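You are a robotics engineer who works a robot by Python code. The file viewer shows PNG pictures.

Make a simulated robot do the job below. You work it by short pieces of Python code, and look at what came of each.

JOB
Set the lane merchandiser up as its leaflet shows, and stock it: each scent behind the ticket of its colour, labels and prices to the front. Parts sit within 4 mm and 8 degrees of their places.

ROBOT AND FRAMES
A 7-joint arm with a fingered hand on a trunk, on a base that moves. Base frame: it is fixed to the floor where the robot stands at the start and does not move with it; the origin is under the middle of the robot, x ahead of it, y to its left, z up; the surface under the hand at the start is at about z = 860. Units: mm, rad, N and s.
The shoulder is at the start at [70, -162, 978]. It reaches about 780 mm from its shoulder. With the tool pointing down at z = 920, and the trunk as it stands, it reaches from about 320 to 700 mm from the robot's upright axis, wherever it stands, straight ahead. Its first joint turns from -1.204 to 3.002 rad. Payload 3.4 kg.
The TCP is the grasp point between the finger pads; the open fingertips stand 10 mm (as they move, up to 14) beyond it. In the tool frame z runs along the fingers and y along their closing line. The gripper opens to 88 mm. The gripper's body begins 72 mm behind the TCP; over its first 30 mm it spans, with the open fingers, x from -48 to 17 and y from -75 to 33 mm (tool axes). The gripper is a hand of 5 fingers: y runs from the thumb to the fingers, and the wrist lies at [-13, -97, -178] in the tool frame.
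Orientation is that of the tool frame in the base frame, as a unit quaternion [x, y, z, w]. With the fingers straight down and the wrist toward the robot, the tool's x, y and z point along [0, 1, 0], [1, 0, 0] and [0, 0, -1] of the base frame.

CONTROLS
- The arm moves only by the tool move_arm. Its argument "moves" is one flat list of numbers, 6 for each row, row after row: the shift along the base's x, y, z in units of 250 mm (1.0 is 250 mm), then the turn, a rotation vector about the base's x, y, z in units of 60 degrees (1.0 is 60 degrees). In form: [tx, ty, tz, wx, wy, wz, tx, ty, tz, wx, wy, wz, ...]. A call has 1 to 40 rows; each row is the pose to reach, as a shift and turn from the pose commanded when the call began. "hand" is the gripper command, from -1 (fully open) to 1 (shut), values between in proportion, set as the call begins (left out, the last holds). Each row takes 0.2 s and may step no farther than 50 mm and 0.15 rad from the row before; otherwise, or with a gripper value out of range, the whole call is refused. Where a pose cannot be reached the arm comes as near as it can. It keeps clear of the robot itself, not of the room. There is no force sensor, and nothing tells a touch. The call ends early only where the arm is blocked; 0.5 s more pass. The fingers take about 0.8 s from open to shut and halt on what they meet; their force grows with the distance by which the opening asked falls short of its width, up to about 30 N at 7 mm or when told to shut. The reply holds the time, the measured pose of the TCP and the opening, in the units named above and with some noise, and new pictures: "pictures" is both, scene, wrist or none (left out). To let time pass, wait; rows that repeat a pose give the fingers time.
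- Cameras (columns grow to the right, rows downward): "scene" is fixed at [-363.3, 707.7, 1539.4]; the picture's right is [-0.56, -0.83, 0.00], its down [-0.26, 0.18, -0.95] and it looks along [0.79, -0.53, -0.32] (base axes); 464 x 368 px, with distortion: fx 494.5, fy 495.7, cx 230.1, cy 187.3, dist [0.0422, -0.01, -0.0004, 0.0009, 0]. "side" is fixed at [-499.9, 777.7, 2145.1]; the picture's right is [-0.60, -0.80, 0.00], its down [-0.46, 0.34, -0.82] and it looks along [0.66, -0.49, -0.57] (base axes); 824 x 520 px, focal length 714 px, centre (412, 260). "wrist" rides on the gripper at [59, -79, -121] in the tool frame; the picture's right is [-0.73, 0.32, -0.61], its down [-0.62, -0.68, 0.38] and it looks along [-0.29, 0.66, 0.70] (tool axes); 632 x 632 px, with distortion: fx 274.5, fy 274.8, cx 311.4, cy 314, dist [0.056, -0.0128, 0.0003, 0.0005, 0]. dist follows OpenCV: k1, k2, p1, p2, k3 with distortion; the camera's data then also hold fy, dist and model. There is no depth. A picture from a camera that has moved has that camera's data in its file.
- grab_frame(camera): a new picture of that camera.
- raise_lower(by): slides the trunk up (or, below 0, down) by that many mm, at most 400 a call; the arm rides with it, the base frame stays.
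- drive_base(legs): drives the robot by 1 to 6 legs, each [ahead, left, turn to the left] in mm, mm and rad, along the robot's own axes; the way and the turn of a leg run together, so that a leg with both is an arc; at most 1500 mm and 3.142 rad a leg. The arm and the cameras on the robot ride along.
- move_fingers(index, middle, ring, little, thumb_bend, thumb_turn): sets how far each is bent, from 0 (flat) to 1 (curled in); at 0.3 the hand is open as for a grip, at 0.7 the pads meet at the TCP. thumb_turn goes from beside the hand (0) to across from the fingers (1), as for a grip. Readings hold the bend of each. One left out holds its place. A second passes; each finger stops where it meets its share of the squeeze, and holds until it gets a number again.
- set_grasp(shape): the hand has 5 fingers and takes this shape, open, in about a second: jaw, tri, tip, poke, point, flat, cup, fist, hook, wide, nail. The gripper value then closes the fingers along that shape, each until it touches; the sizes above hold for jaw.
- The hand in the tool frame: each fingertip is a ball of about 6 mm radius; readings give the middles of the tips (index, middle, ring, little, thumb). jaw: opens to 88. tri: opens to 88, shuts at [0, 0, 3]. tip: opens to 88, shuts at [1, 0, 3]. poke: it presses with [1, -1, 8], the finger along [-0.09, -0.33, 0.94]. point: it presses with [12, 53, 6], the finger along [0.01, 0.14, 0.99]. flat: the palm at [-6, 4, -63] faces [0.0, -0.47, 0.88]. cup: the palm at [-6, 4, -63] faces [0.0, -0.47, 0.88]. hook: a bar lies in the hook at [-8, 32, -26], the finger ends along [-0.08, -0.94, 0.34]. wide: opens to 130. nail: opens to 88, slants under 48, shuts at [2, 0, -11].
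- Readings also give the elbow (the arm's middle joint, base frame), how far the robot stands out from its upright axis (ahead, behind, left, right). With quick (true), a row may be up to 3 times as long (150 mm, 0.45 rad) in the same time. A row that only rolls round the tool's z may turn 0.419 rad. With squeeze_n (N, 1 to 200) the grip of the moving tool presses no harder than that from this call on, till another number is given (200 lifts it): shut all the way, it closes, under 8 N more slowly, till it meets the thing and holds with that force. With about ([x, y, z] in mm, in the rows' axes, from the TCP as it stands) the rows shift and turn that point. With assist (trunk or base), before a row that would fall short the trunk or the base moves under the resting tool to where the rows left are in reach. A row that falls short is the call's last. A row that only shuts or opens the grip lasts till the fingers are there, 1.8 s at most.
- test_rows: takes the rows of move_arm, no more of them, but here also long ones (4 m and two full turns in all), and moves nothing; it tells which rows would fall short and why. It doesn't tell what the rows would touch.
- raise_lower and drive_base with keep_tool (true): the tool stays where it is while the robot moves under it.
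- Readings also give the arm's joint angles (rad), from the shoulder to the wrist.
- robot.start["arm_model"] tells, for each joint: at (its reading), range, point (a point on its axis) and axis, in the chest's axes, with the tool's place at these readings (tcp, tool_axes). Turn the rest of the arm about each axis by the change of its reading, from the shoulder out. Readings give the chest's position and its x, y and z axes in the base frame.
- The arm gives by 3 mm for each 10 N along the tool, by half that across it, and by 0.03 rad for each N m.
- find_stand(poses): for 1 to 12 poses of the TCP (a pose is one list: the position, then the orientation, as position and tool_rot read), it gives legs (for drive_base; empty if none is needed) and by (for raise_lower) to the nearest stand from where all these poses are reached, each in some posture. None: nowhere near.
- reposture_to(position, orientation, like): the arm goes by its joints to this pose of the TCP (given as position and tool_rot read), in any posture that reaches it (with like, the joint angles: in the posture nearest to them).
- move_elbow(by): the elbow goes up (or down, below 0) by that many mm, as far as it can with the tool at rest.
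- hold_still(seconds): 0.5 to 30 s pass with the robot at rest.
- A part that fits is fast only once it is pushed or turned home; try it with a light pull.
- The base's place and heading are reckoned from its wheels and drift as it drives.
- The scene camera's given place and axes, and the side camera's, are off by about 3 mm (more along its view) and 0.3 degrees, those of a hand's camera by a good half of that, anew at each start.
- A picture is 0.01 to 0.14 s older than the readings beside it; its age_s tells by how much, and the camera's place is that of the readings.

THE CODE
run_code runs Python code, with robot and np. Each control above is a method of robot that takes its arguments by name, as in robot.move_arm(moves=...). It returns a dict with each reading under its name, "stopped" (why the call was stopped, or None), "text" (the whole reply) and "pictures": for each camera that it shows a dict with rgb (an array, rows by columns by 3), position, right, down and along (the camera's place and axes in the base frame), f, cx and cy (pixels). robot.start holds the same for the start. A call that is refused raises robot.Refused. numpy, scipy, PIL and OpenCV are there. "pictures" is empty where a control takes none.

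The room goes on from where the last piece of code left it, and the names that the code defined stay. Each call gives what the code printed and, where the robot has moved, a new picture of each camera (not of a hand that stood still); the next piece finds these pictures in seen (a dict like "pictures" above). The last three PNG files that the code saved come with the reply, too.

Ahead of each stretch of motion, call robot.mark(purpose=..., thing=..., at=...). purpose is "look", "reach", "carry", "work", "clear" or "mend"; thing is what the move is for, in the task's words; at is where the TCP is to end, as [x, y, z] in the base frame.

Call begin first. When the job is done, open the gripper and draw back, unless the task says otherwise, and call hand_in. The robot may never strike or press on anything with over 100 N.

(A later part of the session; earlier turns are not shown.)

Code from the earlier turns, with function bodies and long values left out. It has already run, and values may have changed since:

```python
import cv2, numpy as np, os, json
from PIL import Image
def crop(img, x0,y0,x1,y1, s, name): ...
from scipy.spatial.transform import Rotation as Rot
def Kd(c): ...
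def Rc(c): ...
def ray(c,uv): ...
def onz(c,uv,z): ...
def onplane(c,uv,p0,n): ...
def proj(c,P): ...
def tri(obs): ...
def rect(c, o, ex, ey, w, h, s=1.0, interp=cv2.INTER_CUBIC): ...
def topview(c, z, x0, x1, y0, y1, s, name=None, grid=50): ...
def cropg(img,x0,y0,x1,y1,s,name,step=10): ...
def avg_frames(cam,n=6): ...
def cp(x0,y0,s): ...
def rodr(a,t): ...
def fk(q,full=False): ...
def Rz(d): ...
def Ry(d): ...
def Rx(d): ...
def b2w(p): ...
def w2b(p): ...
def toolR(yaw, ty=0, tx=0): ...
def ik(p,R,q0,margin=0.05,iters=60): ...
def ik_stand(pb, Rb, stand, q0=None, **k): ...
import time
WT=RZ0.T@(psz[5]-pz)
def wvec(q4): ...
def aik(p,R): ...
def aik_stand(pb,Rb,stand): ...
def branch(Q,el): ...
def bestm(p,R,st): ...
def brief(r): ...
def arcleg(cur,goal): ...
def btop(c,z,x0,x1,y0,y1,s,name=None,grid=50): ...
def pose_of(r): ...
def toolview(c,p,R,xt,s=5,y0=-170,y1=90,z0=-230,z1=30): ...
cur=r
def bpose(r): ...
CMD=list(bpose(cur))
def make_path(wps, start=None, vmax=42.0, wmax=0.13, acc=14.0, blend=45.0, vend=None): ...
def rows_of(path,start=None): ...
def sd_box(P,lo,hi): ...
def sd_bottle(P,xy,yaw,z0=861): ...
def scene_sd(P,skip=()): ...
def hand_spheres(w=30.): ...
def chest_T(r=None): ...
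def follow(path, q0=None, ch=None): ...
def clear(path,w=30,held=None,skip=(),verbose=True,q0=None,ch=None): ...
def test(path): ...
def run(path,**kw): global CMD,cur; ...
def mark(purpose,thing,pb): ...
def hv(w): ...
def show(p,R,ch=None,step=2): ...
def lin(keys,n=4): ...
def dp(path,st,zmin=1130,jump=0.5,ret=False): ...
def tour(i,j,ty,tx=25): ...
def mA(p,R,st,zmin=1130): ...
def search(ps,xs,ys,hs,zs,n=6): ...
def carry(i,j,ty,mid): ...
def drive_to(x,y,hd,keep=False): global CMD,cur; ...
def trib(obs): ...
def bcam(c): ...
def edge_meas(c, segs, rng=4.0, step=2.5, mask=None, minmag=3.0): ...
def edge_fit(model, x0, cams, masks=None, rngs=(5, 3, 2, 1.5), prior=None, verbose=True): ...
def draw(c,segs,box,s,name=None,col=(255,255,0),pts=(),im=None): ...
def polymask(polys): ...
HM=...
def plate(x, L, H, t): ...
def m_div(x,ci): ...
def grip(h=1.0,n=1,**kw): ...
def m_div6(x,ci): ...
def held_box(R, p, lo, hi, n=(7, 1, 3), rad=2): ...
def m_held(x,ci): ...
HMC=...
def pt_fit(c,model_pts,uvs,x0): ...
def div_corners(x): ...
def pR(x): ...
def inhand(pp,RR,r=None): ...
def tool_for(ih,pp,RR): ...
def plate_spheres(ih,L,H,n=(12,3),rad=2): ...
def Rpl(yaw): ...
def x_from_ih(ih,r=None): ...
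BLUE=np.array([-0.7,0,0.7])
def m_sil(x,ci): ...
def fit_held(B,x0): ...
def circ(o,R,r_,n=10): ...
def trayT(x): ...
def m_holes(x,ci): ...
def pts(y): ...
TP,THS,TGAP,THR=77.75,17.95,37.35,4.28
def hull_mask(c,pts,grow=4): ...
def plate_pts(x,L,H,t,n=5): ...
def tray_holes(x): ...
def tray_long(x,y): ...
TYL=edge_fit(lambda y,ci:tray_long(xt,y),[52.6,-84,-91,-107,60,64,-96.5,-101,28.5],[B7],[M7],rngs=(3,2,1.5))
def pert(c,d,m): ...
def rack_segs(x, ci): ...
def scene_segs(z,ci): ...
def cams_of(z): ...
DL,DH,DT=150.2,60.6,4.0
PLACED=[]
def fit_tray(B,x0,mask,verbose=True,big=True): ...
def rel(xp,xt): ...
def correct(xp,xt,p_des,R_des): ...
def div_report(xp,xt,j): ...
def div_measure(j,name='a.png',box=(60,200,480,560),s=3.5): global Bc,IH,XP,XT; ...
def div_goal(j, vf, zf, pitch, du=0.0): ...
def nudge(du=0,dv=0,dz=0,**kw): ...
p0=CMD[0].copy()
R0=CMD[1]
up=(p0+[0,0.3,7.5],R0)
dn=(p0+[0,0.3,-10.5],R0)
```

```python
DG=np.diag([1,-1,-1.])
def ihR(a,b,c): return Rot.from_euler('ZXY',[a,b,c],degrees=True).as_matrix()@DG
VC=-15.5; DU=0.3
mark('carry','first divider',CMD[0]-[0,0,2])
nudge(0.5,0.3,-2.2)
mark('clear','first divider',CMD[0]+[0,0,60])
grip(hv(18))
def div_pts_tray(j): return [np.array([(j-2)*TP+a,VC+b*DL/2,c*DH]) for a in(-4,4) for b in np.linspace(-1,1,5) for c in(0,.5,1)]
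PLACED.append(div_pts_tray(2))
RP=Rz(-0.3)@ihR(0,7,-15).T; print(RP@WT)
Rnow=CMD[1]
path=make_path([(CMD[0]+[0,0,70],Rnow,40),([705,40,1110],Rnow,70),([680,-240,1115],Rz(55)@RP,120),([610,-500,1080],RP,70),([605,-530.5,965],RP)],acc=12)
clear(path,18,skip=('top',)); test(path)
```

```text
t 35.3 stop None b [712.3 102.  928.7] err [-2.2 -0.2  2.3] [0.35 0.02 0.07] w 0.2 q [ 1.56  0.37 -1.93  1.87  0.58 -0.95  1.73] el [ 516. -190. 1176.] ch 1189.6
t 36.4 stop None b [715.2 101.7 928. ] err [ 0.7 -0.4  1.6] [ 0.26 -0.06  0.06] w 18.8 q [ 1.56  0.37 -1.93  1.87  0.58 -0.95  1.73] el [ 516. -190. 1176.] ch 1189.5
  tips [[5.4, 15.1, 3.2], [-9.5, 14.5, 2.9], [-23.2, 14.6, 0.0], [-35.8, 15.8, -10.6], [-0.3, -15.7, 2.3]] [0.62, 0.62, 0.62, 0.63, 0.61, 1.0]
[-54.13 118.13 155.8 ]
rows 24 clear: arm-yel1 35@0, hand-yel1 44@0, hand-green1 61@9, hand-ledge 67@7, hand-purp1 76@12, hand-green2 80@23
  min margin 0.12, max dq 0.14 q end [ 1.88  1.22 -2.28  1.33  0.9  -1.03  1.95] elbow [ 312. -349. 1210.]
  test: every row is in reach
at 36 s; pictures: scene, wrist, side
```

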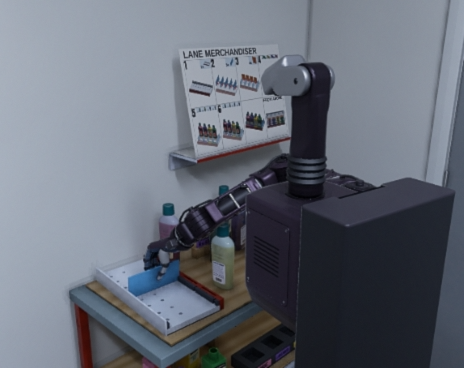

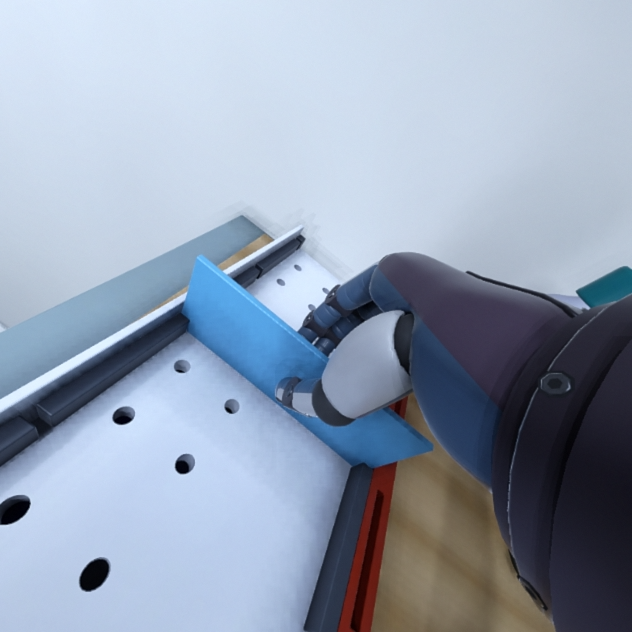

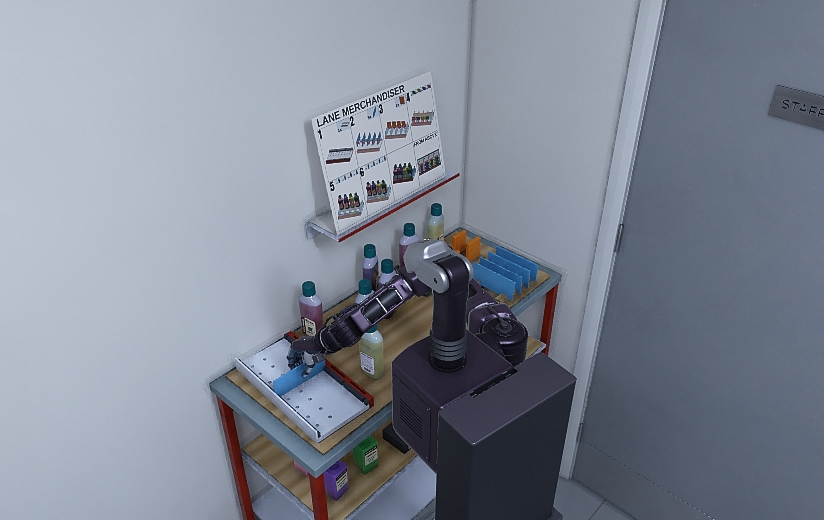

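```python
mark('reach','second divider',[605,-531,920])
path=make_path([(CMD[0]+[0,0,70],Rnow,40),([705,40,1110],Rnow,70),([680,-230,1115],Rz(62)@RP)],acc=14)
run(path); WT1=avg_frames('wrist',4); BT1=bcam(WT1)
path=make_path([([610,-500,1080],RP,90),([605,-530.5,965],RP)],acc=14)
run(path); W8=avg_frames('wrist',3); B8=bcam(W8)
def m_rack(x,ci):
    f=plate(x,DL,DH,DT)
    return [(f(-1,-1,0),f(1,-1,0)),(f(-1,1,0),f(1,1,0)),(f(-1,1,0.03),f(-1,1,.97)),(f(1,1,0.03),f(1,1,.97)),(f(-1,1,1),f(-.8,1,1)),(f(-.4,1,1),f(.4,1,1)),(f(.8,1,1),f(1,1,1))]
x8=edge_fit(m_rack,[604.5,-532,933,-0.3,0,0],[B8],[HM],rngs=(6,4,2,1.5))
draw(B8,m_rack(x8,0),(140,230,440,520),4,'a.png')
Image.fromarray(cv2.resize(WT1['rgb'],None,fx=2,fy=2,interpolation=cv2.INTER_CUBIC)).save('b.png')
```

```text
t 39.7 stop None b [ 681.  -230.2 1116.3] err [ 1.  -0.2  1.3] [-0.21  0.25  0.12] w 18.7 q [ 2.06  1.17 -1.88  1.97  1.17 -1.11  1.32] el [ 320. -343. 1251.] ch 1189.1
t 42.9 stop None b [ 605.7 -529.   964. ] err [ 0.7  1.5 -1. ] [-0.23  0.2   0.16] w 18.7 q [ 1.78  1.25 -2.1   1.36  0.85 -1.09  1.92] el [ 306. -350. 1198.] ch 1186.8
fit [ 604.56 -537.97  930.56    0.5     3.73   -0.96] sd [0.2  0.2  0.3  0.13 0.12 0.21] n 110 med 0.09
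at 43 s; pictures: scene, wrist, side, a.png, b.png
```

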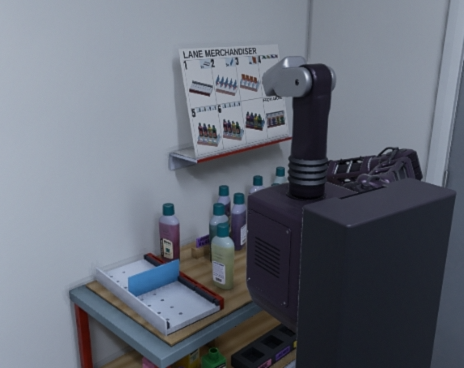

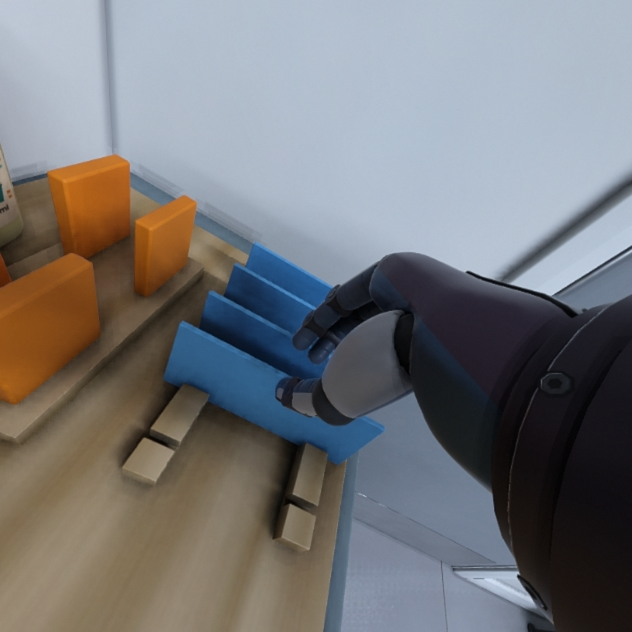

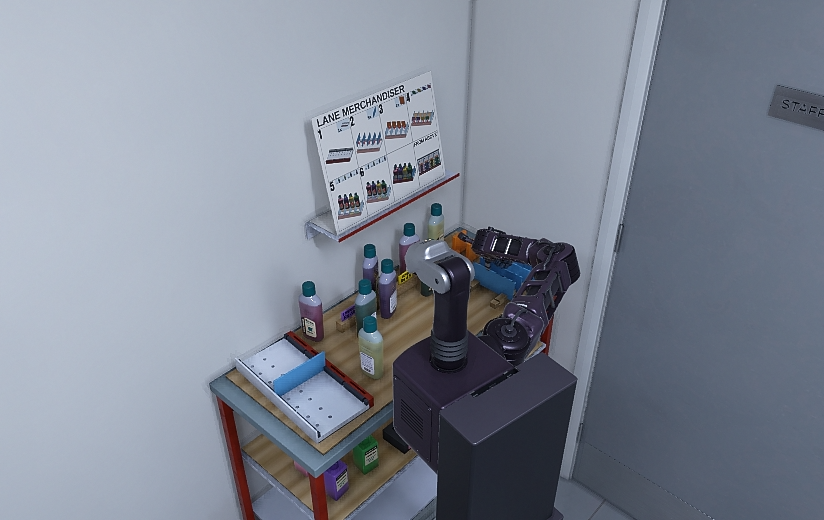

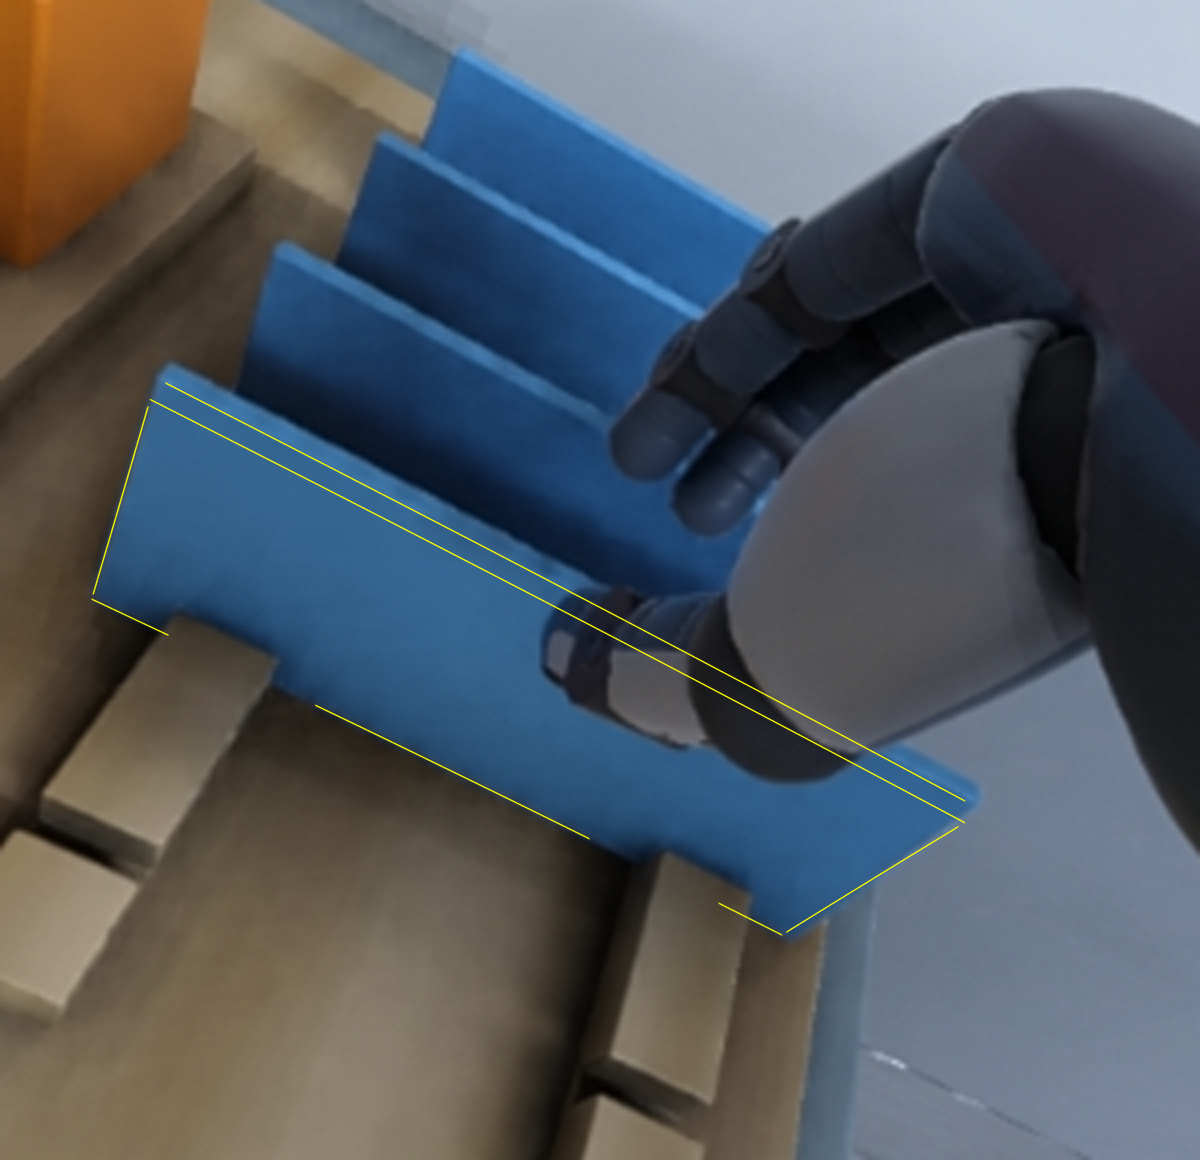

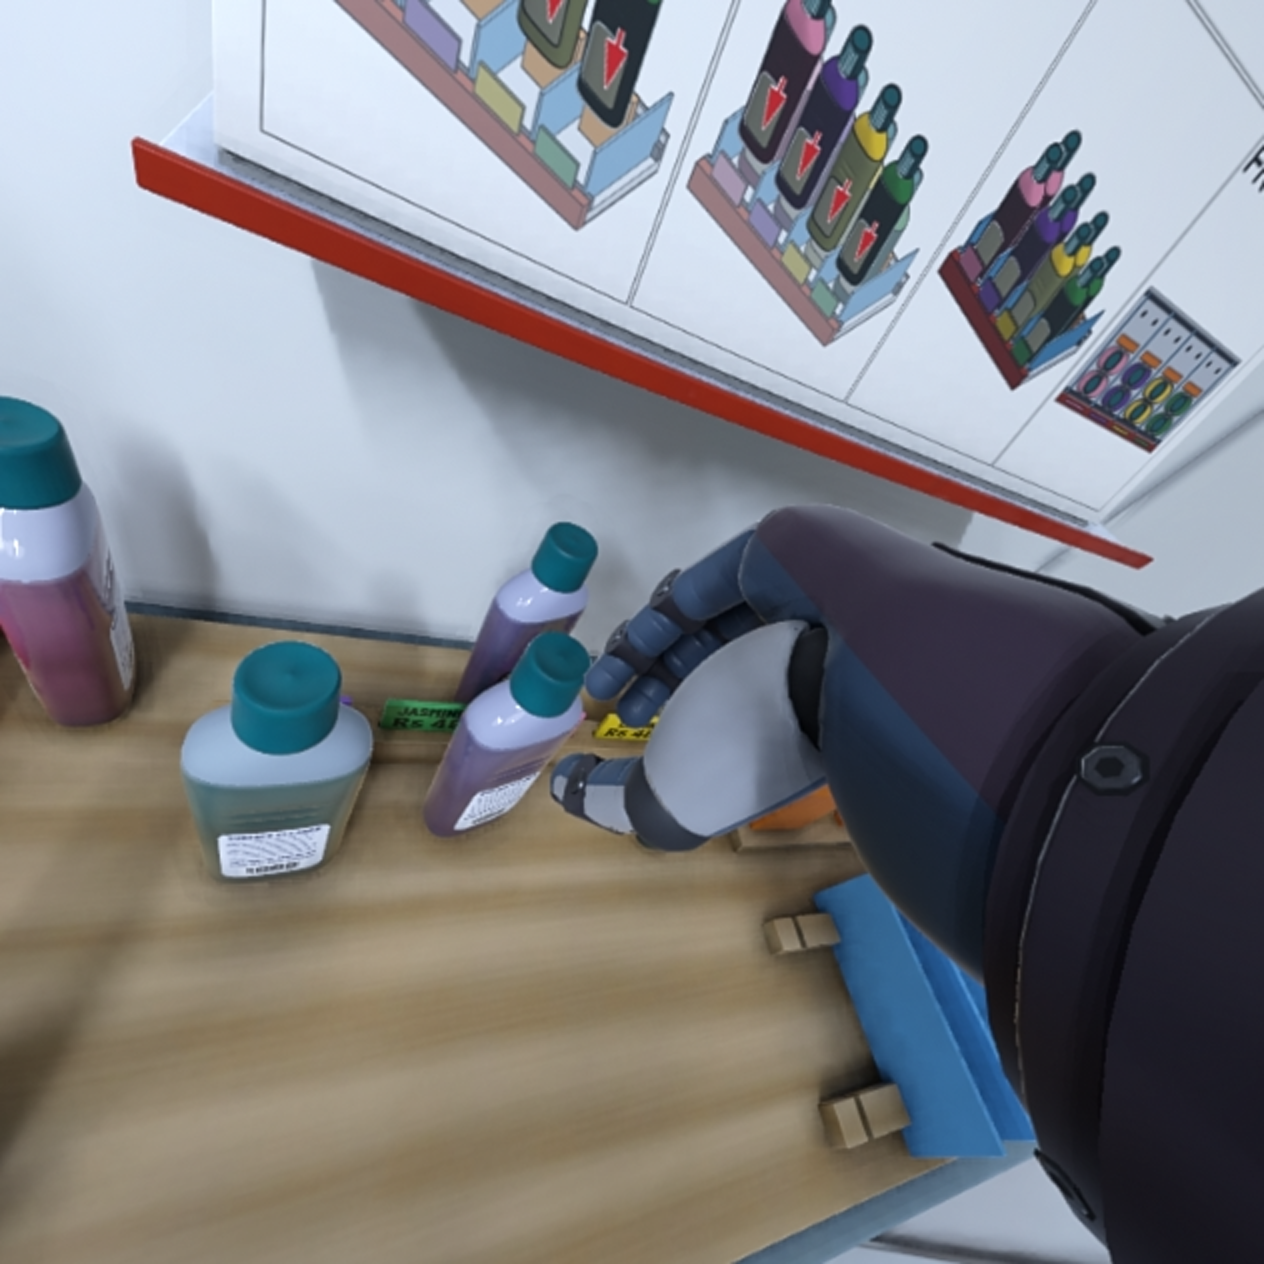

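```python
def m_racksil(x,ci):
    f=plate(x,DL,DH,DT)
    return [(f(-1,-1,0),f(1,-1,0)),(f(-1,1,0.03),f(-1,1,.97),BLUE),(f(1,1,0.03),f(1,1,.97),BLUE),(f(-1,1,1),f(-.8,1,1),BLUE),(f(-.4,1,1),f(.4,1,1),BLUE),(f(.8,1,1),f(1,1,1),BLUE)]
def rack_fit(B,y0):
    best=None
    for lean in(-5,0,5):
        x=edge_fit(m_racksil,[604.5,y0-lean*1.0,933,-0.3,lean,0],[B],[HM],rngs=(4,2,1.5),verbose=False,prior=[3,3,1.5,1,3,.5])
        M=edge_meas(B,m_racksil(x,0),1.5,mask=HM); S=np.array([[s[0],s[1]] for s in m_racksil(x,0)])
        sc=sum(m[4]*(abs((proj(B,S[m[0],0]+(S[m[0],1]-S[m[0],0])*m[1])-m[2])@m[3])<0.5) for m in M)
        if best is None or sc>best[0]: best=(sc,x)
    print('rack fit',best[1].round(2),round(best[0])); return best[1]
x8=rack_fit(B8,-531.5); draw(B8,m_rack(x8,0),(140,230,440,520),4,'a.png')
pp,RR=pR(x8); print('bottom',pp+RR@[0,0,-DH],'grip',pp+RR@[0,0,-15])
```

```text
rack fit [ 604.58 -537.74  931.04    0.45    3.75   -0.8 ] 87
bottom [ 605.4  -533.77  870.58] grip [ 604.79 -536.76  916.07]
at 43 s; pictures: a.png
```

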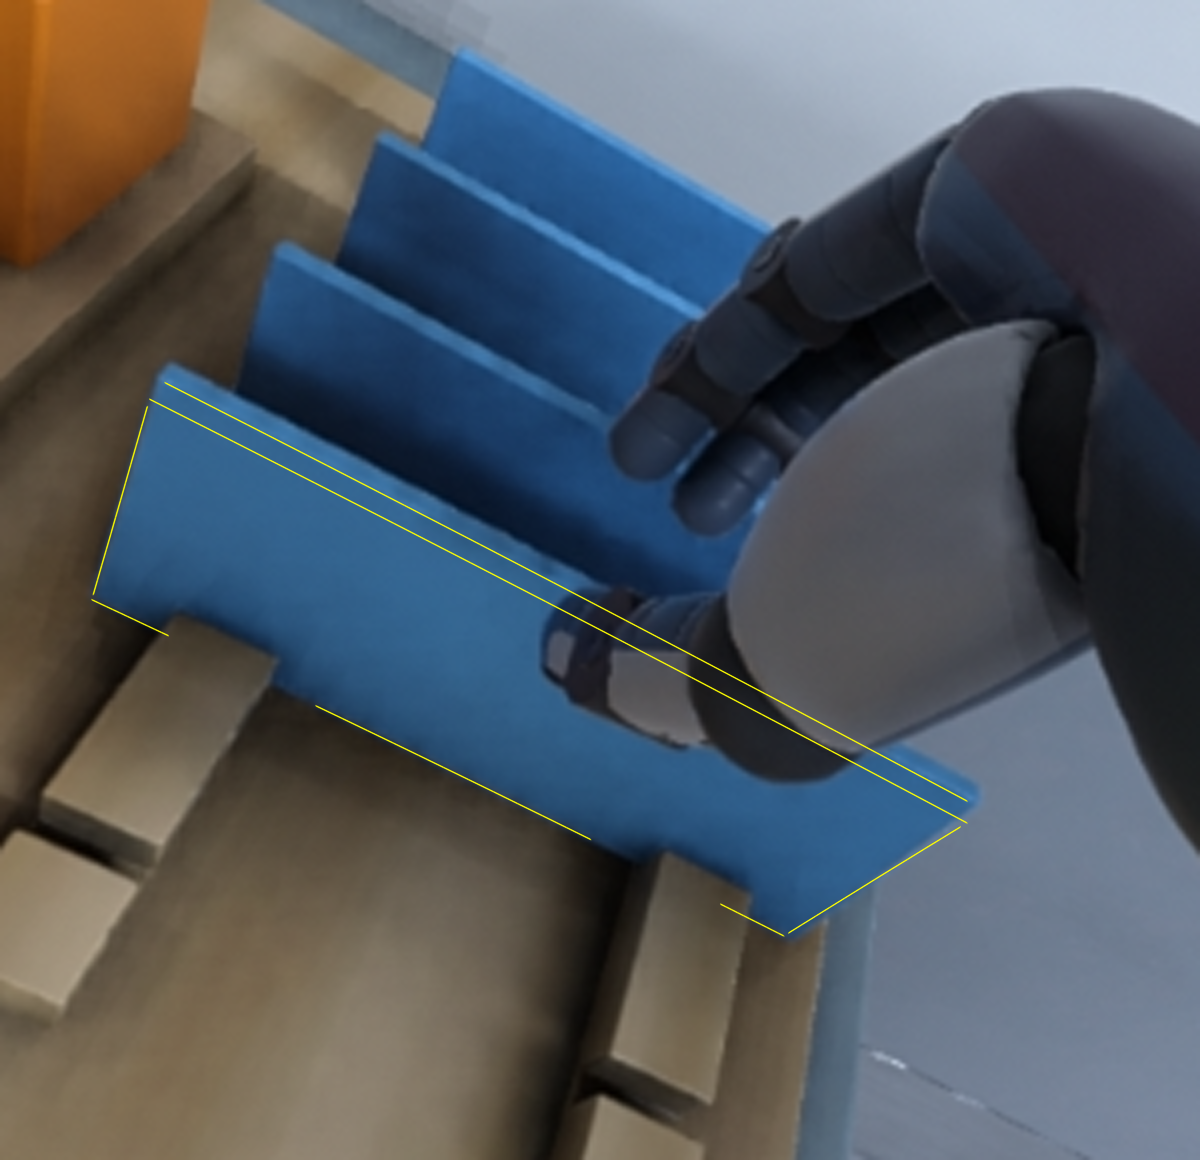

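```python
a=cp(140,230,4)
x8=pt_fit(B8,div_corners,[a(157,376),a(94,600),a(788,941),a(981,803)],x8)
x8=edge_fit(m_racksil,x8,[B8],[HM],rngs=(2,1.5),prior=[3,3,3,3,3,1])
draw(B8,m_rack(x8,0),(140,230,440,520),4,'a.png')
pp,RR=pR(x8); print('bottom',pp+RR@[0,0,-DH],'grip',pp+RR@[0,0,-15])
```

```text
fit [ 605.26 -539.92  933.87   -0.05    7.19   -0.02] sd [0.14 0.09 0.13 0.11 0.07 0.14] n 127 med 0.04
bottom [ 605.29 -532.33  873.74] grip [ 605.27 -538.04  918.98]
at 43 s; pictures: a.png
```

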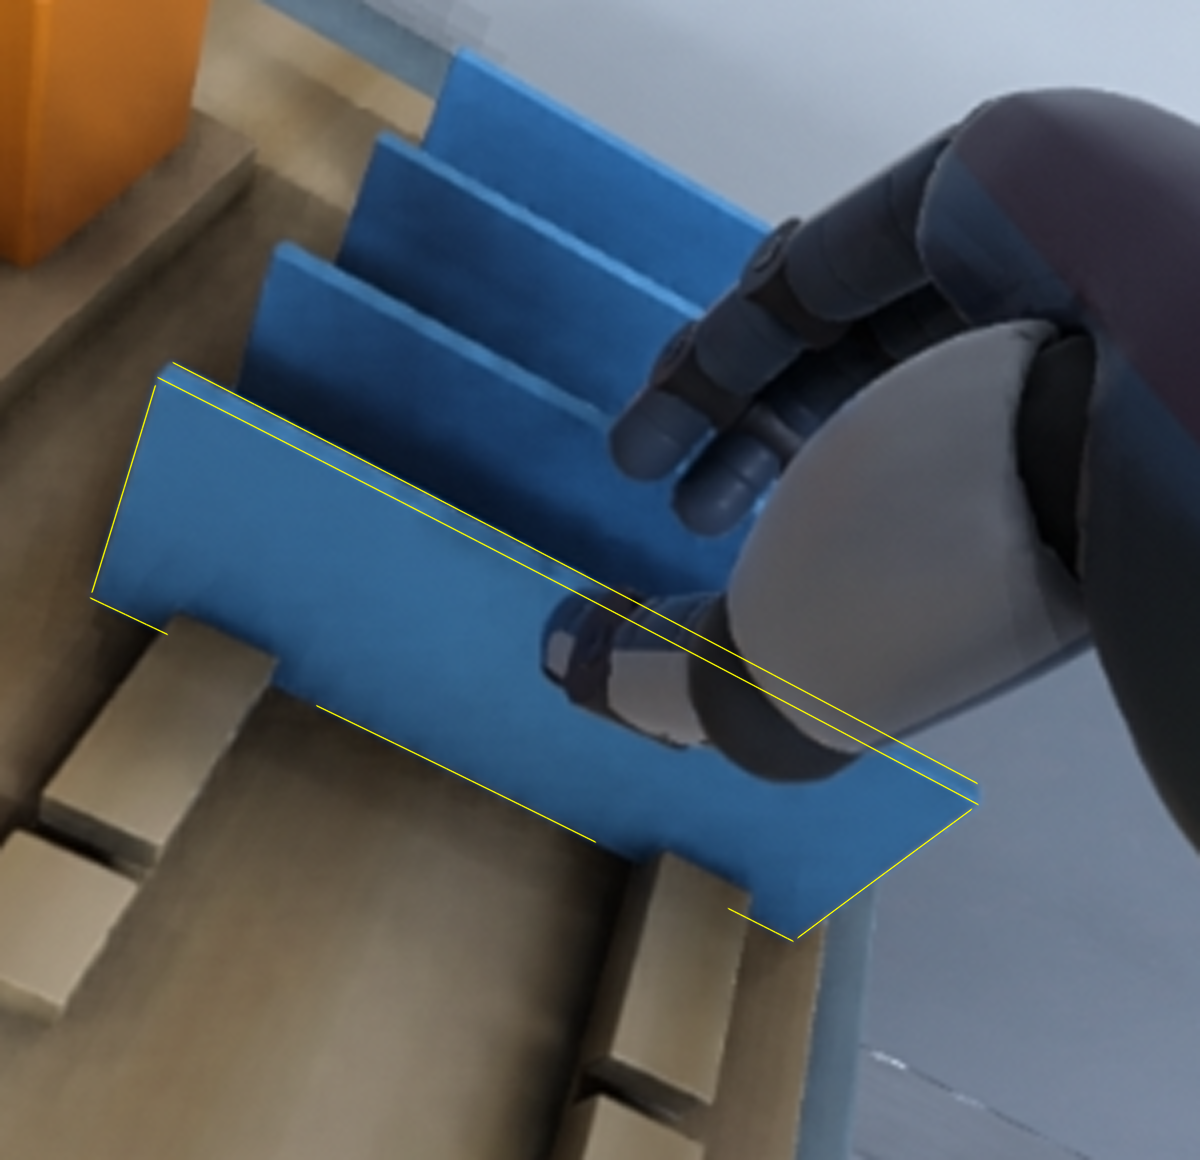

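```python
run(make_path([([605.5,-539.5,945],RP,8),([605.5,-539,930],RP,5),([605.5,-535,919],RP)],acc=9))
def fingers(**kw):
    global cur
    cur=robot.move_fingers(**kw); p,R=bpose(cur); print('t',cur['time_s'],'b',p.round(1),'w',cur['grip_width'],cur['fingertips'],cur['bend']); return cur
fingers(index=0.75,middle=0.75,thumb_bend=0.75)
W9=avg_frames('wrist',2); B9=bcam(W9)
x9=edge_fit(m_racksil,[605.3,-534,934,0,2,0],[B9],[HMC],rngs=(6,4,2,1.5),prior=[3,3,3,3,3,1])
draw(B9,m_rack(x9,0),(140,230,440,520),4,'a.png')
```

```text
t 44.3 stop None b [ 605.3 -533.7  919.9] err [-0.2  1.3  0.9] [-0.23  0.2   0.16] w 18.7 q [ 1.66  1.2  -2.15  1.28  0.83 -0.97  2.02] el [ 321. -350. 1187.] ch 1190.4
t 45.4 b [ 605.7 -533.9  918.9] w 0.0 [[4.7, -0.3, -0.5], [-8.2, 1.4, -1.3], [-23.2, 14.6, 0.0], [-36.4, 17.2, -11.4], [0.8, -11.4, 3.8]] [0.73, 0.73, 0.62, 0.62, 0.7, 1.0]
fit [ 604.98 -527.85  934.76   -0.16   -4.32    0.17] sd [0.15 0.09 0.11 0.08 0.06 0.12] n 135 med 0.07
at 45 s; pictures: scene, wrist, side, a.png
```

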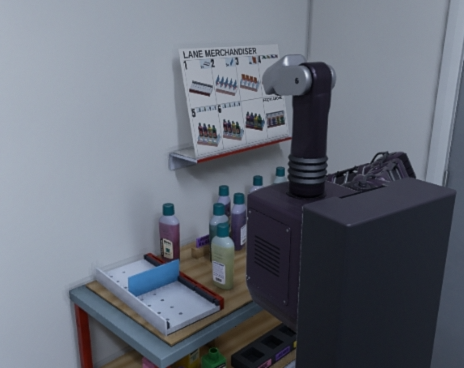

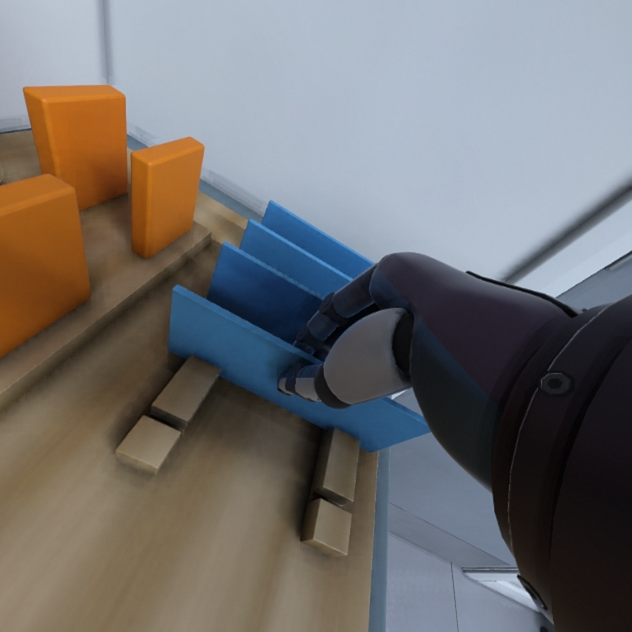

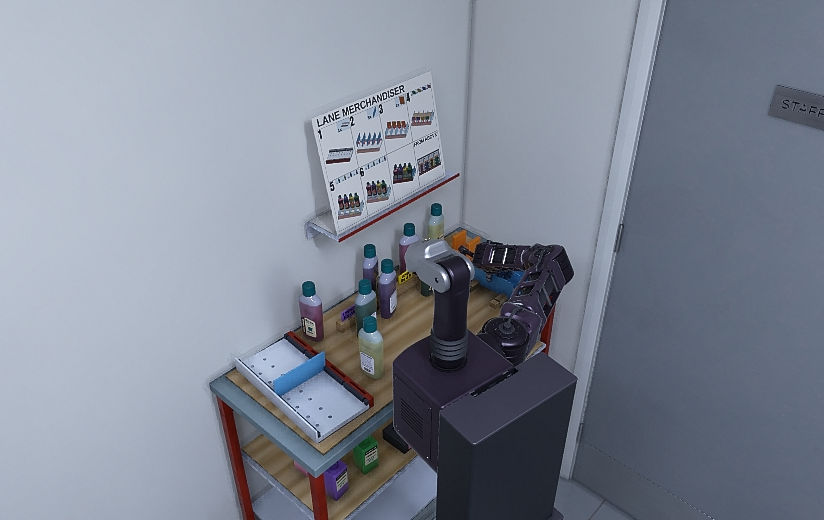

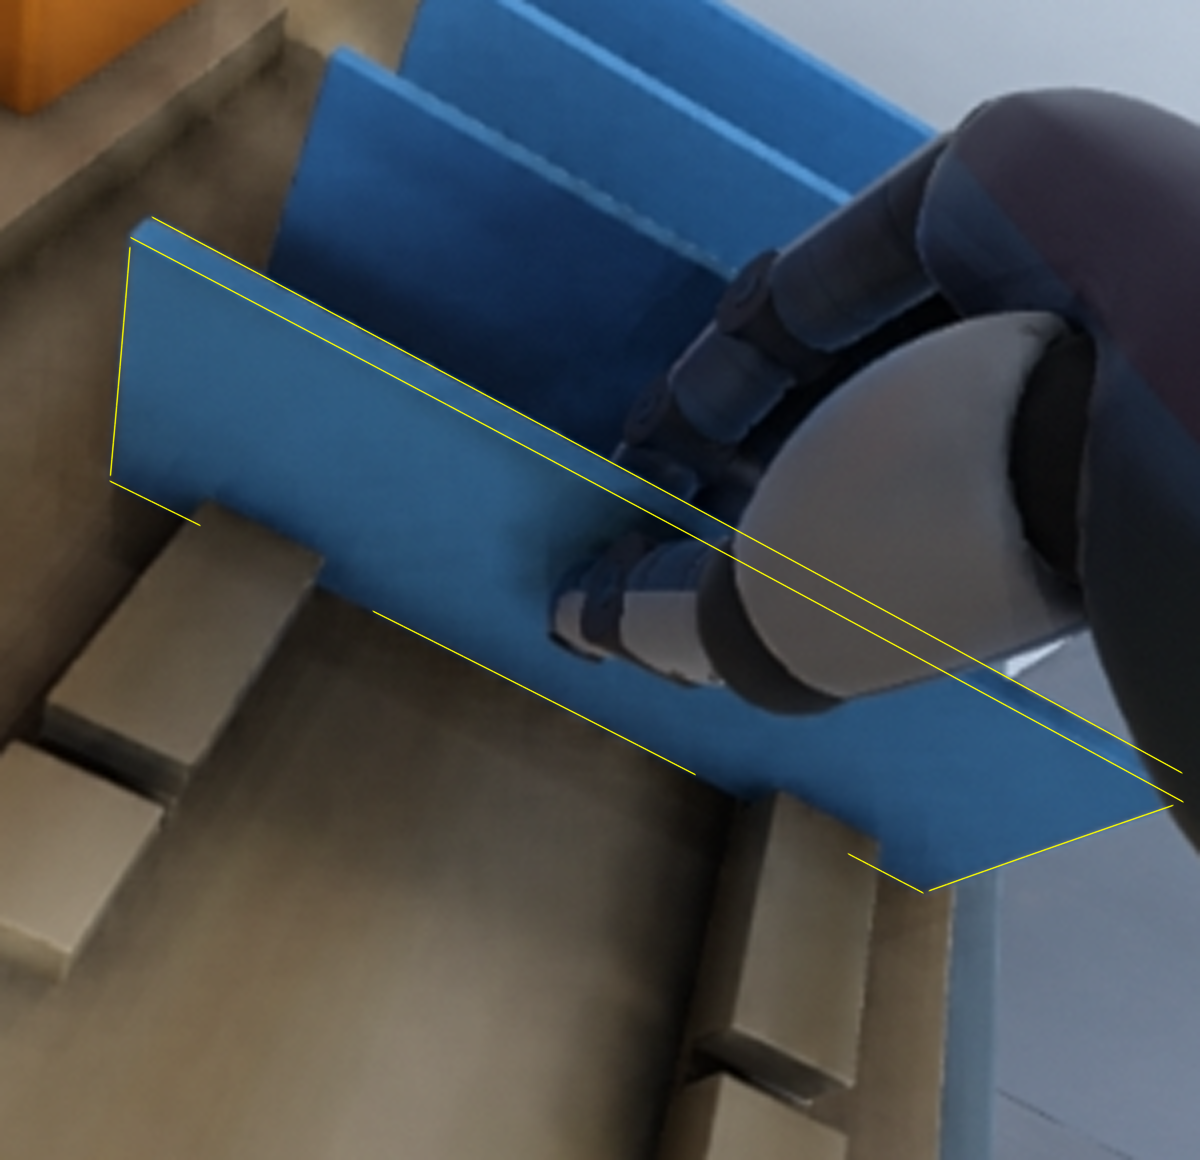

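```python
mark('carry','second divider',[792,97,925])
IH=inhand(*pR(x9))
run(make_path([([605.5,-534,985],RP)],acc=12)); print(cur['fingertips'])
Wc=avg_frames('wrist',3); Bc=bcam(Wc)
XP=fit_held(Bc,x_from_ih(IH))
draw(Bc,m_held(XP,0),(120,220,460,520),4,'a.png')
```

```text
t 46.9 stop None b [ 604.6 -533.9  984.4] err [-0.9  0.1 -0.6] [-0.11  0.18  0.07] w 0.0 q [ 1.8   1.26 -2.07  1.36  0.86 -1.13  1.86] el [ 302. -356. 1206.] ch 1190.5
[[5.7, -0.5, -1.6], [-7.7, -1.2, -4.5], [-23.2, 14.6, 0.0], [-36.4, 17.2, -11.4], [2.2, -12.5, 4.2]]
fit [ 595.49 -520.61 1005.44   -1.95  -11.29   -6.15] sd [0.33 0.26 0.42 0.18 0.12 0.28] n 68 med 0.19
at 47 s; pictures: scene, wrist, side, a.png
```

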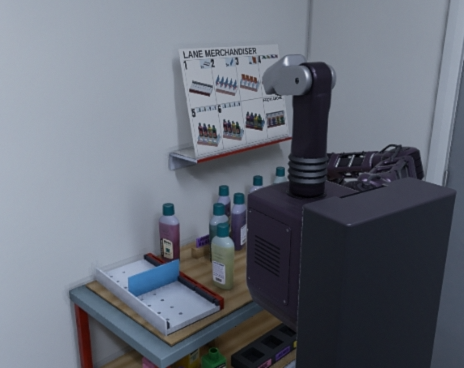

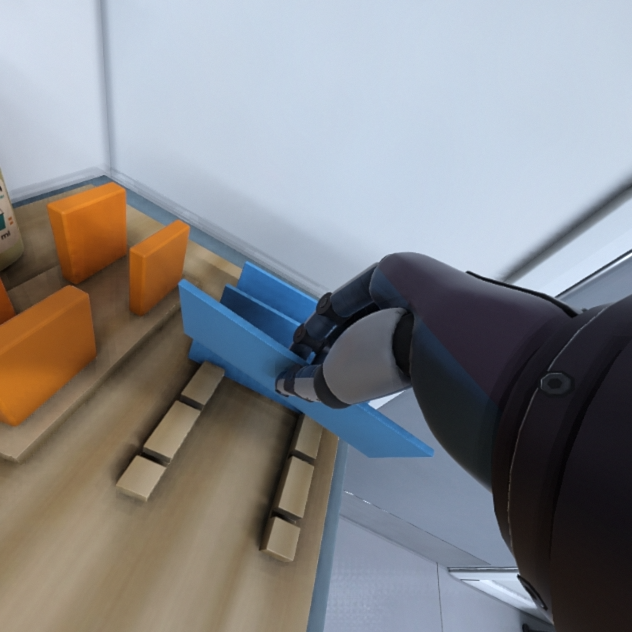

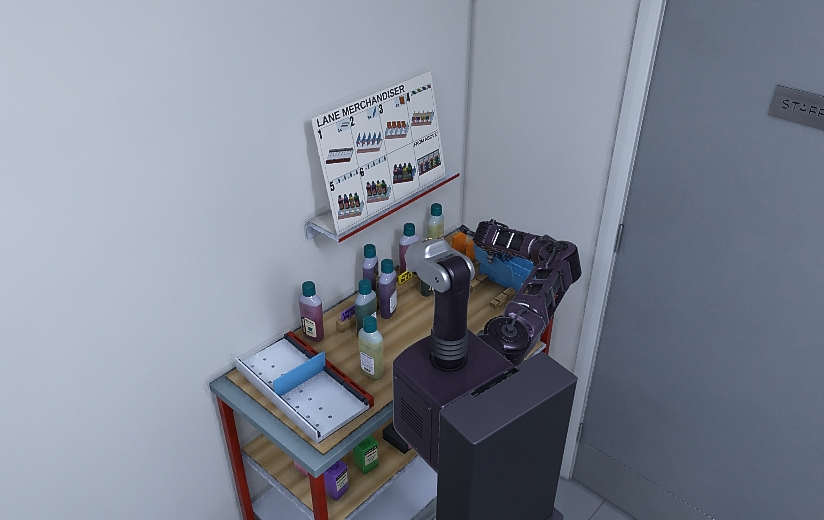

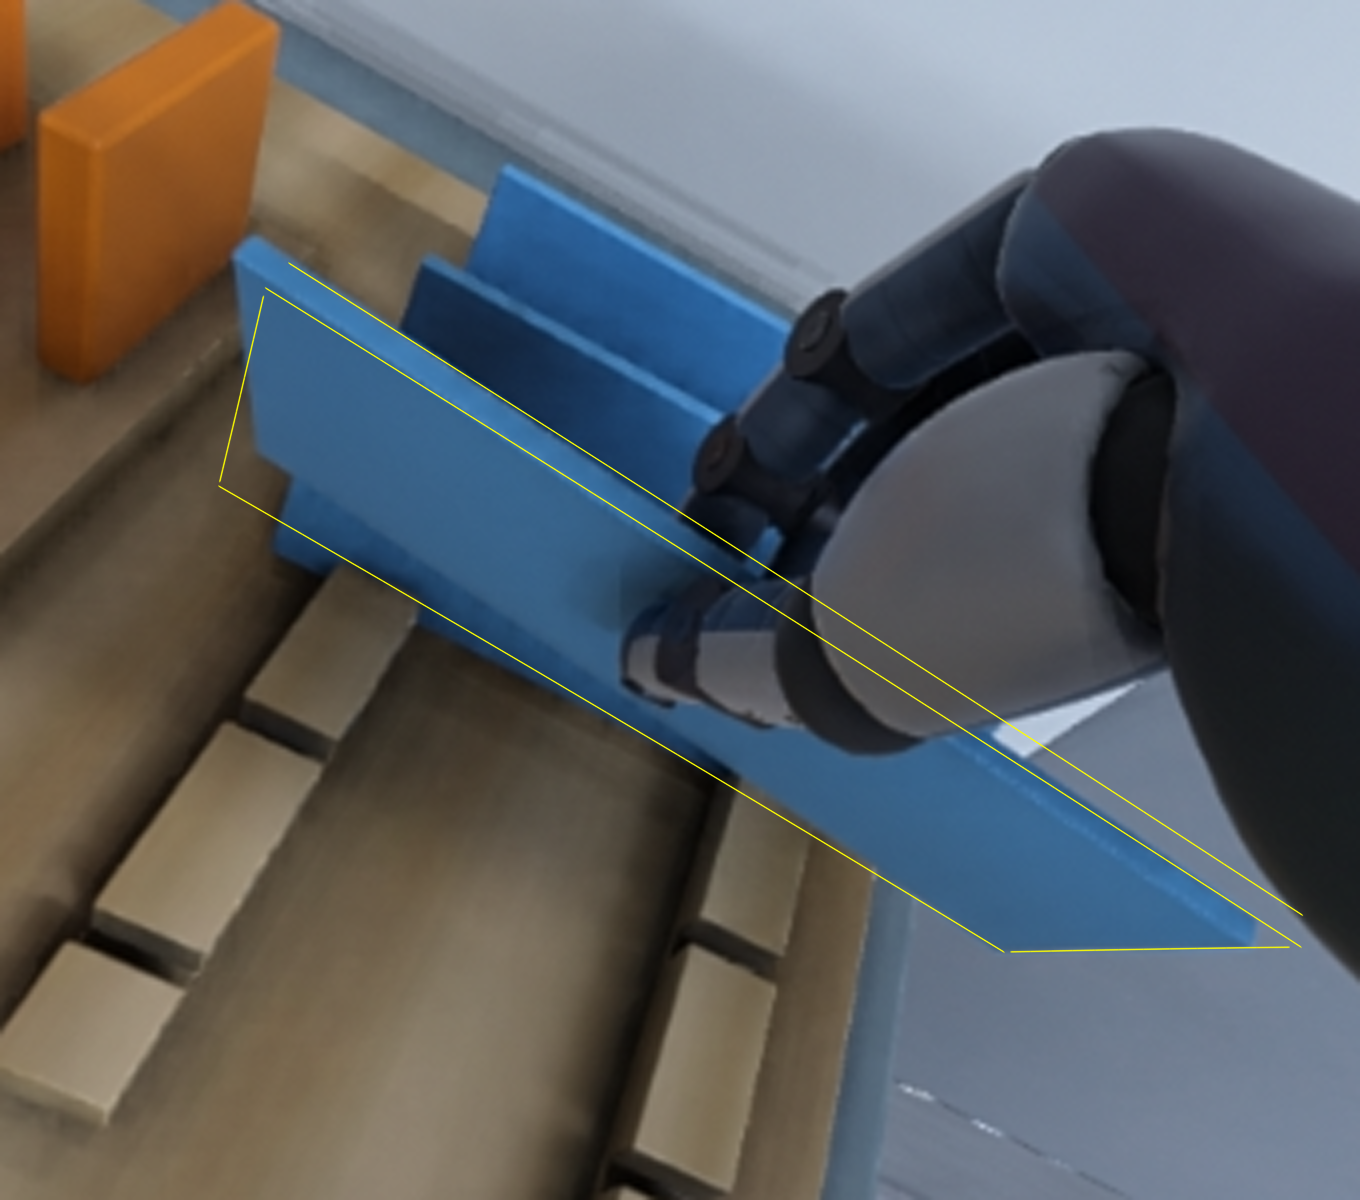

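```python
def seg_score_fn(B,mask,sig):
    img=cv2.GaussianBlur(B['rgb'].astype(np.float32),(0,0),sig); gx=cv2.Sobel(img,-1,1,0)/8*sig; gy=cv2.Sobel(img,-1,0,1)/8*sig
    def score(segs):
        S=np.array([[s[0],s[1]] for s in segs]); Ls=np.linalg.norm(S[:,1]-S[:,0],axis=1); n=np.maximum(2,(Ls/3).astype(int))
        k=np.repeat(np.arange(len(S)),n); f=np.concatenate([(np.arange(m)+.5)/m for m in n])
        P=S[k,0]+(S[k,1]-S[k,0])*f[:,None]; U=proj(B,P); T=proj(B,P+(S[k,1]-S[k,0])*1e-3)-U; T/=np.linalg.norm(T,axis=1)[:,None]+1e-12
        ok=(U>2).all(1)&(U<629).all(1); U=U[ok]; T=T[ok]; ii=np.int32(U+.5); ok=~mask[ii[:,1],ii[:,0]]; U=np.float32(U[ok]); T=T[ok]
        if len(U)<3: return 0
        a=cv2.remap(gx,U[None,:,0],U[None,:,1],1)[0]; b=cv2.remap(gy,U[None,:,0],U[None,:,1],1)[0]
        gn=np.linalg.norm(-a*T[:,1:2]+b*T[:,0:1],axis=1); gt=np.linalg.norm(a*T[:,0:1]+b*T[:,1:2],axis=1)
        return np.sqrt(np.clip(gn-gt,0,25)).sum()/(len(U)+15)
    return score
def wide_fit(B,model,x0,sd,mask,pivot=np.array([0,0,-18.]),seed=0,N=250,iters=(4,3,2.2,1.6,1.2,1.0,1.0)):
    rs=np.random.RandomState(seed); p0,R0=pR(x0); g=p0+R0@pivot
    def tox(d):
        e=np.array(x0[3:6])+d[3:]; R=Rz(e[0])@Rx(e[1])@Ry(e[2]); return np.r_[g+R0@d[:3]-R@pivot,e]
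    pop=rs.randn(N*4,6)*sd; s=np.array(sd,float)
    for it,sig in enumerate(iters):
        fn=seg_score_fn(B,mask,sig); sc=np.array([fn(model(tox(d),0)) for d in pop]); top=pop[np.argsort(-sc)[:14]]
        s=s*0.55; pop=np.vstack([top,top[rs.randint(0,14,N)]+rs.randn(N,6)*s*0.6,top[rs.randint(0,14,N//2)]+(top[rs.randint(0,14,N//2)]-top[rs.randint(0,14,N//2)])*0.6])
    return tox(top[0])
def m_sil(x,ci):
    f=plate(x,DL,DH,DT)
    return [(f(-1,-1,0),f(1,-1,0)),(f(-1,1,0.03),f(-1,1,.97)),(f(1,1,0.03),f(1,1,.97)),(f(-1,1,1),f(1,1,1))]
def fit_held(B,x0,sd=(1,1,1,2,2,2),mask=None):
    mask=HMC if mask is None else mask
    x=wide_fit(B,m_sil,x0,np.array(sd,float),mask,N=120 if max(sd)<4 else 300)
    return edge_fit(m_sil,x,[B],[mask],rngs=(2.5,2,1.5))
HMC=HMC|polymask([[(272,378),(282,364),(290,345),(290,330),(315,292),(345,280),(385,250),(400,330),(360,412),(335,413),(305,405),(276,398)]])
t=time.time(); XP=fit_held(Bc,x_from_ih(IH),sd=(2,2,2,7,14,3)); print(time.time()-t)
IH=inhand(*pR(XP)); print(IH[0],Rot.from_matrix(IH[1]@DG).as_euler('ZXY',degrees=True))
draw(Bc,m_held(XP,0),(120,220,460,520),4,'a.png')
```

```text
fit [ 605.83 -524.39 1000.03   -7.73  -14.8    -0.43] sd [0.17 0.08 0.1  0.07 0.04 0.13] n 137 med 0.08
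2.497338056564331
[  5.13  -7.6  -15.87] [  3.31  -9.13 -15.31]
at 47 s; pictures: a.png
```

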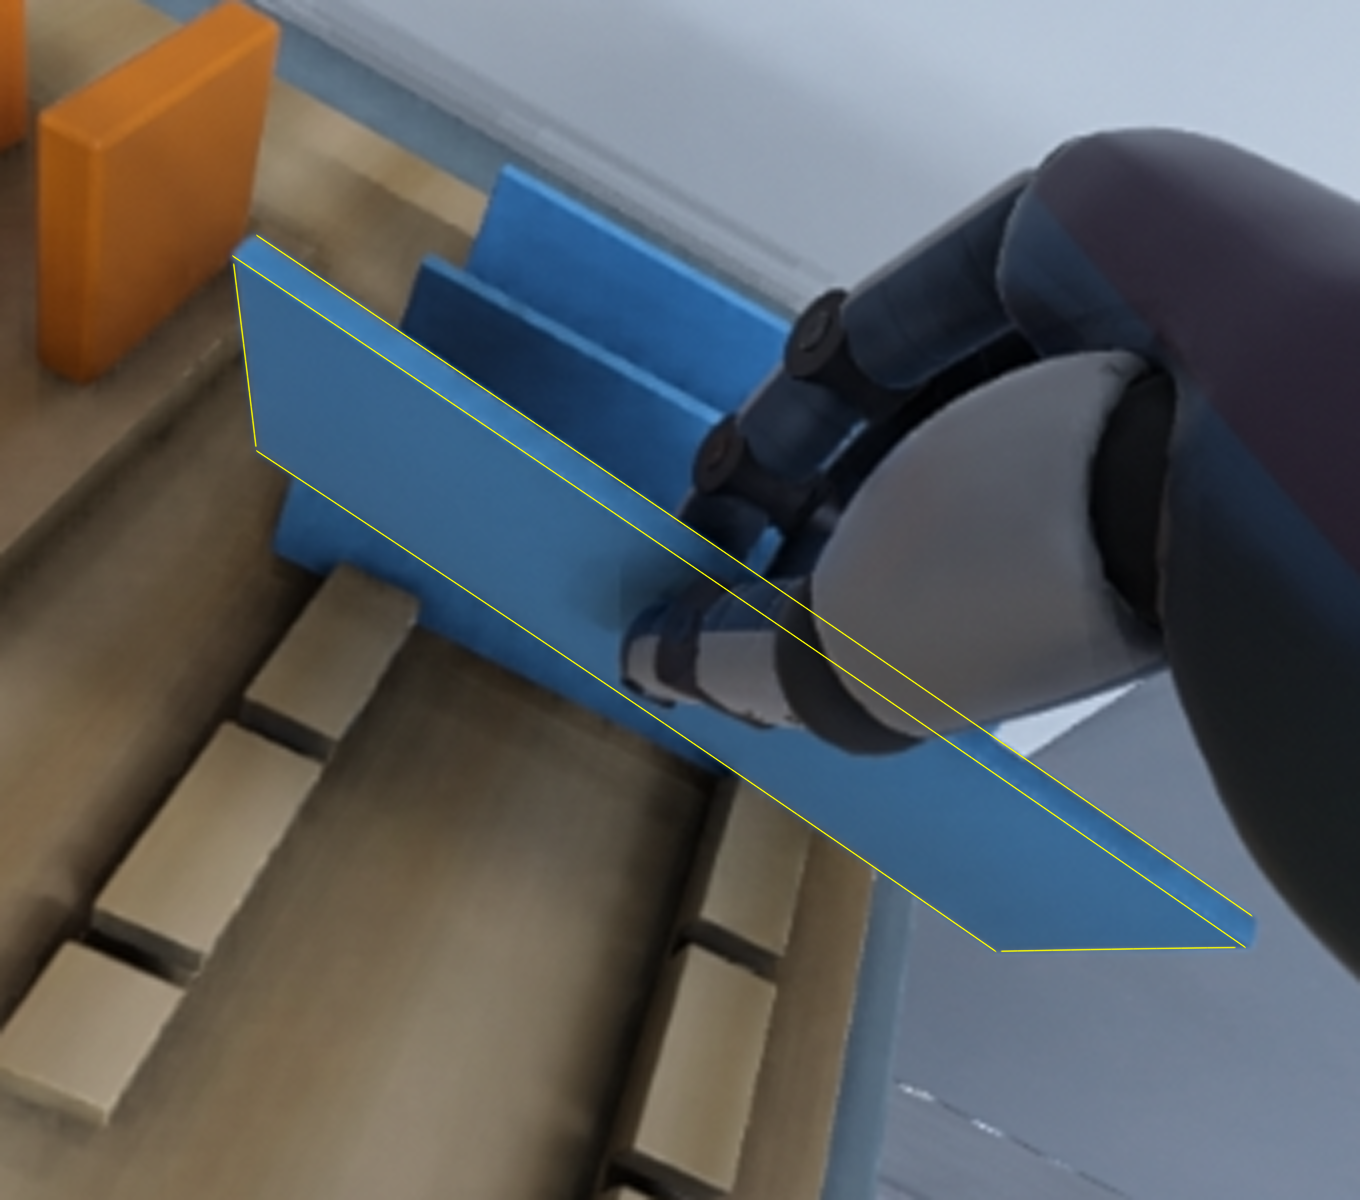

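```python
XT=np.array([714.8,118.6,886.1,-4.2,0,0])
def tray_pose(p,R):
    f,o,Rt=trayT(np.r_[XT[:4],0,0]); return o+Rt@p,Rt@R
def carry_div(j,z=36,go=True,mid=None):
    pS,RS=tool_for(IH,*tray_pose(*div_goal(j,-91.5,z,0,DU)))
    HD=plate_spheres(IH,DL,DH); Rpl=lambda yaw: tool_for(IH,[0,0,0],Rz(yaw))[1]
    if mid is None: mid=[([606,CMD[0][1]+20,1100],Rpl(0),60),([680,-240,1135],Rpl(58),120),([min(pS[0],770),70,1125],RS,80)]
    path=make_path([(m[0],Rpl(m[1]) if np.isscalar(m[1]) else m[1],m[2]) for m in mid]+[(pS+[0,0,25],RS,20),(pS,RS)],acc=13)
    c=clear(path,4,HD,skip=('top',)); ok=test(path)
    clear([(pS-[0,0,z],RS)],20,None,skip=('top',),q0=follow(path)[-1][0])
    if go and ok and c>12: run(path); return True
    return False
def div_measure(j,name='a.png',box=(100,220,460,540),s=4,sd=(1,1,1,2,2,2)):
    global XT,XP,IH,Bc
    Bc=bcam(avg_frames('wrist',3)); XP=fit_held(Bc,x_from_ih(IH),sd); IH=inhand(*pR(XP))
    XT=fit_tray(Bc,XT,HMC|hull_mask(Bc,plate_pts(XP,DL,DH,DT))); div_report(XP,XT,j)
    print('  ih',IH[0].round(1),Rot.from_matrix(IH[1]@DG).as_euler('ZXY',degrees=True).round(2),cur['fingertips'])
    draw(Bc,m_held(XP,0)+tray_holes(XT)+tray_long(XT,TYL),box,s,name)
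if carry_div(3): div_measure(3,sd=(2,2,2,4,5,3),box=(0,180,460,600),s=3)
```

```text
rows 25 clear: hand-ledge 17@16, held-green2 34@5, hand-leaf 37@16, held-green1 42@12, held-purp1 44@9, held-pink1 53@21
  min margin 0.10, max dq 0.16 q end [ 1.71  0.17 -1.99  1.26  1.53 -0.74  1.09] elbow [ 537. -133. 1221.]
  test: every row is in reach
rows 1 clear: hand-pink1 52@0, arm-yel1 59@0, hand-wall 73@0, hand-yel1 87@0, arm-ledge 108@0, arm-pink1 111@0
  min margin 0.56, max dq 0.07 q end [ 1.63  0.16 -2.    1.22  1.46 -0.69  1.11] elbow [ 539. -130. 1197.]
t 52.4 stop None b [797.6  96.5 965.6] err [0.9 0.4 0.5] [-0.14  0.2   0.26] w 0.0 q [ 1.64  0.2  -1.85  1.26  1.42 -0.83  1.08] el [ 536. -139. 1203.] ch 1191.6
fit [790.53  98.11 983.17  83.85   0.49   0.67] sd [0.07 0.19 0.14 0.07 0.05 0.16] n 138 med 0.12
fit [714.62 120.05 886.2   -4.26   0.     0.05] sd [0.03 0.02 0.06 0.01 0.07 0.05] n 620 med 0.13
rear bottom du 1.47 v 58.12 z 35.56 | front bottom du -3.46 v -91.99 z 37.33 | dv -1.44 top du -0.50 angles [-1.88  0.45  0.67]
  ih [  6.3  -9.4 -15.3] [  5.55  -9.41 -15.46] [[5.9, -2.2, -1.6], [-8.3, -2.7, -5.1], [-23.2, 14.6, 0.0], [-36.4, 17.2, -11.4], [2.2, -12.5, 4.2]]
at 52 s; pictures: scene, wrist, side, a.png
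```

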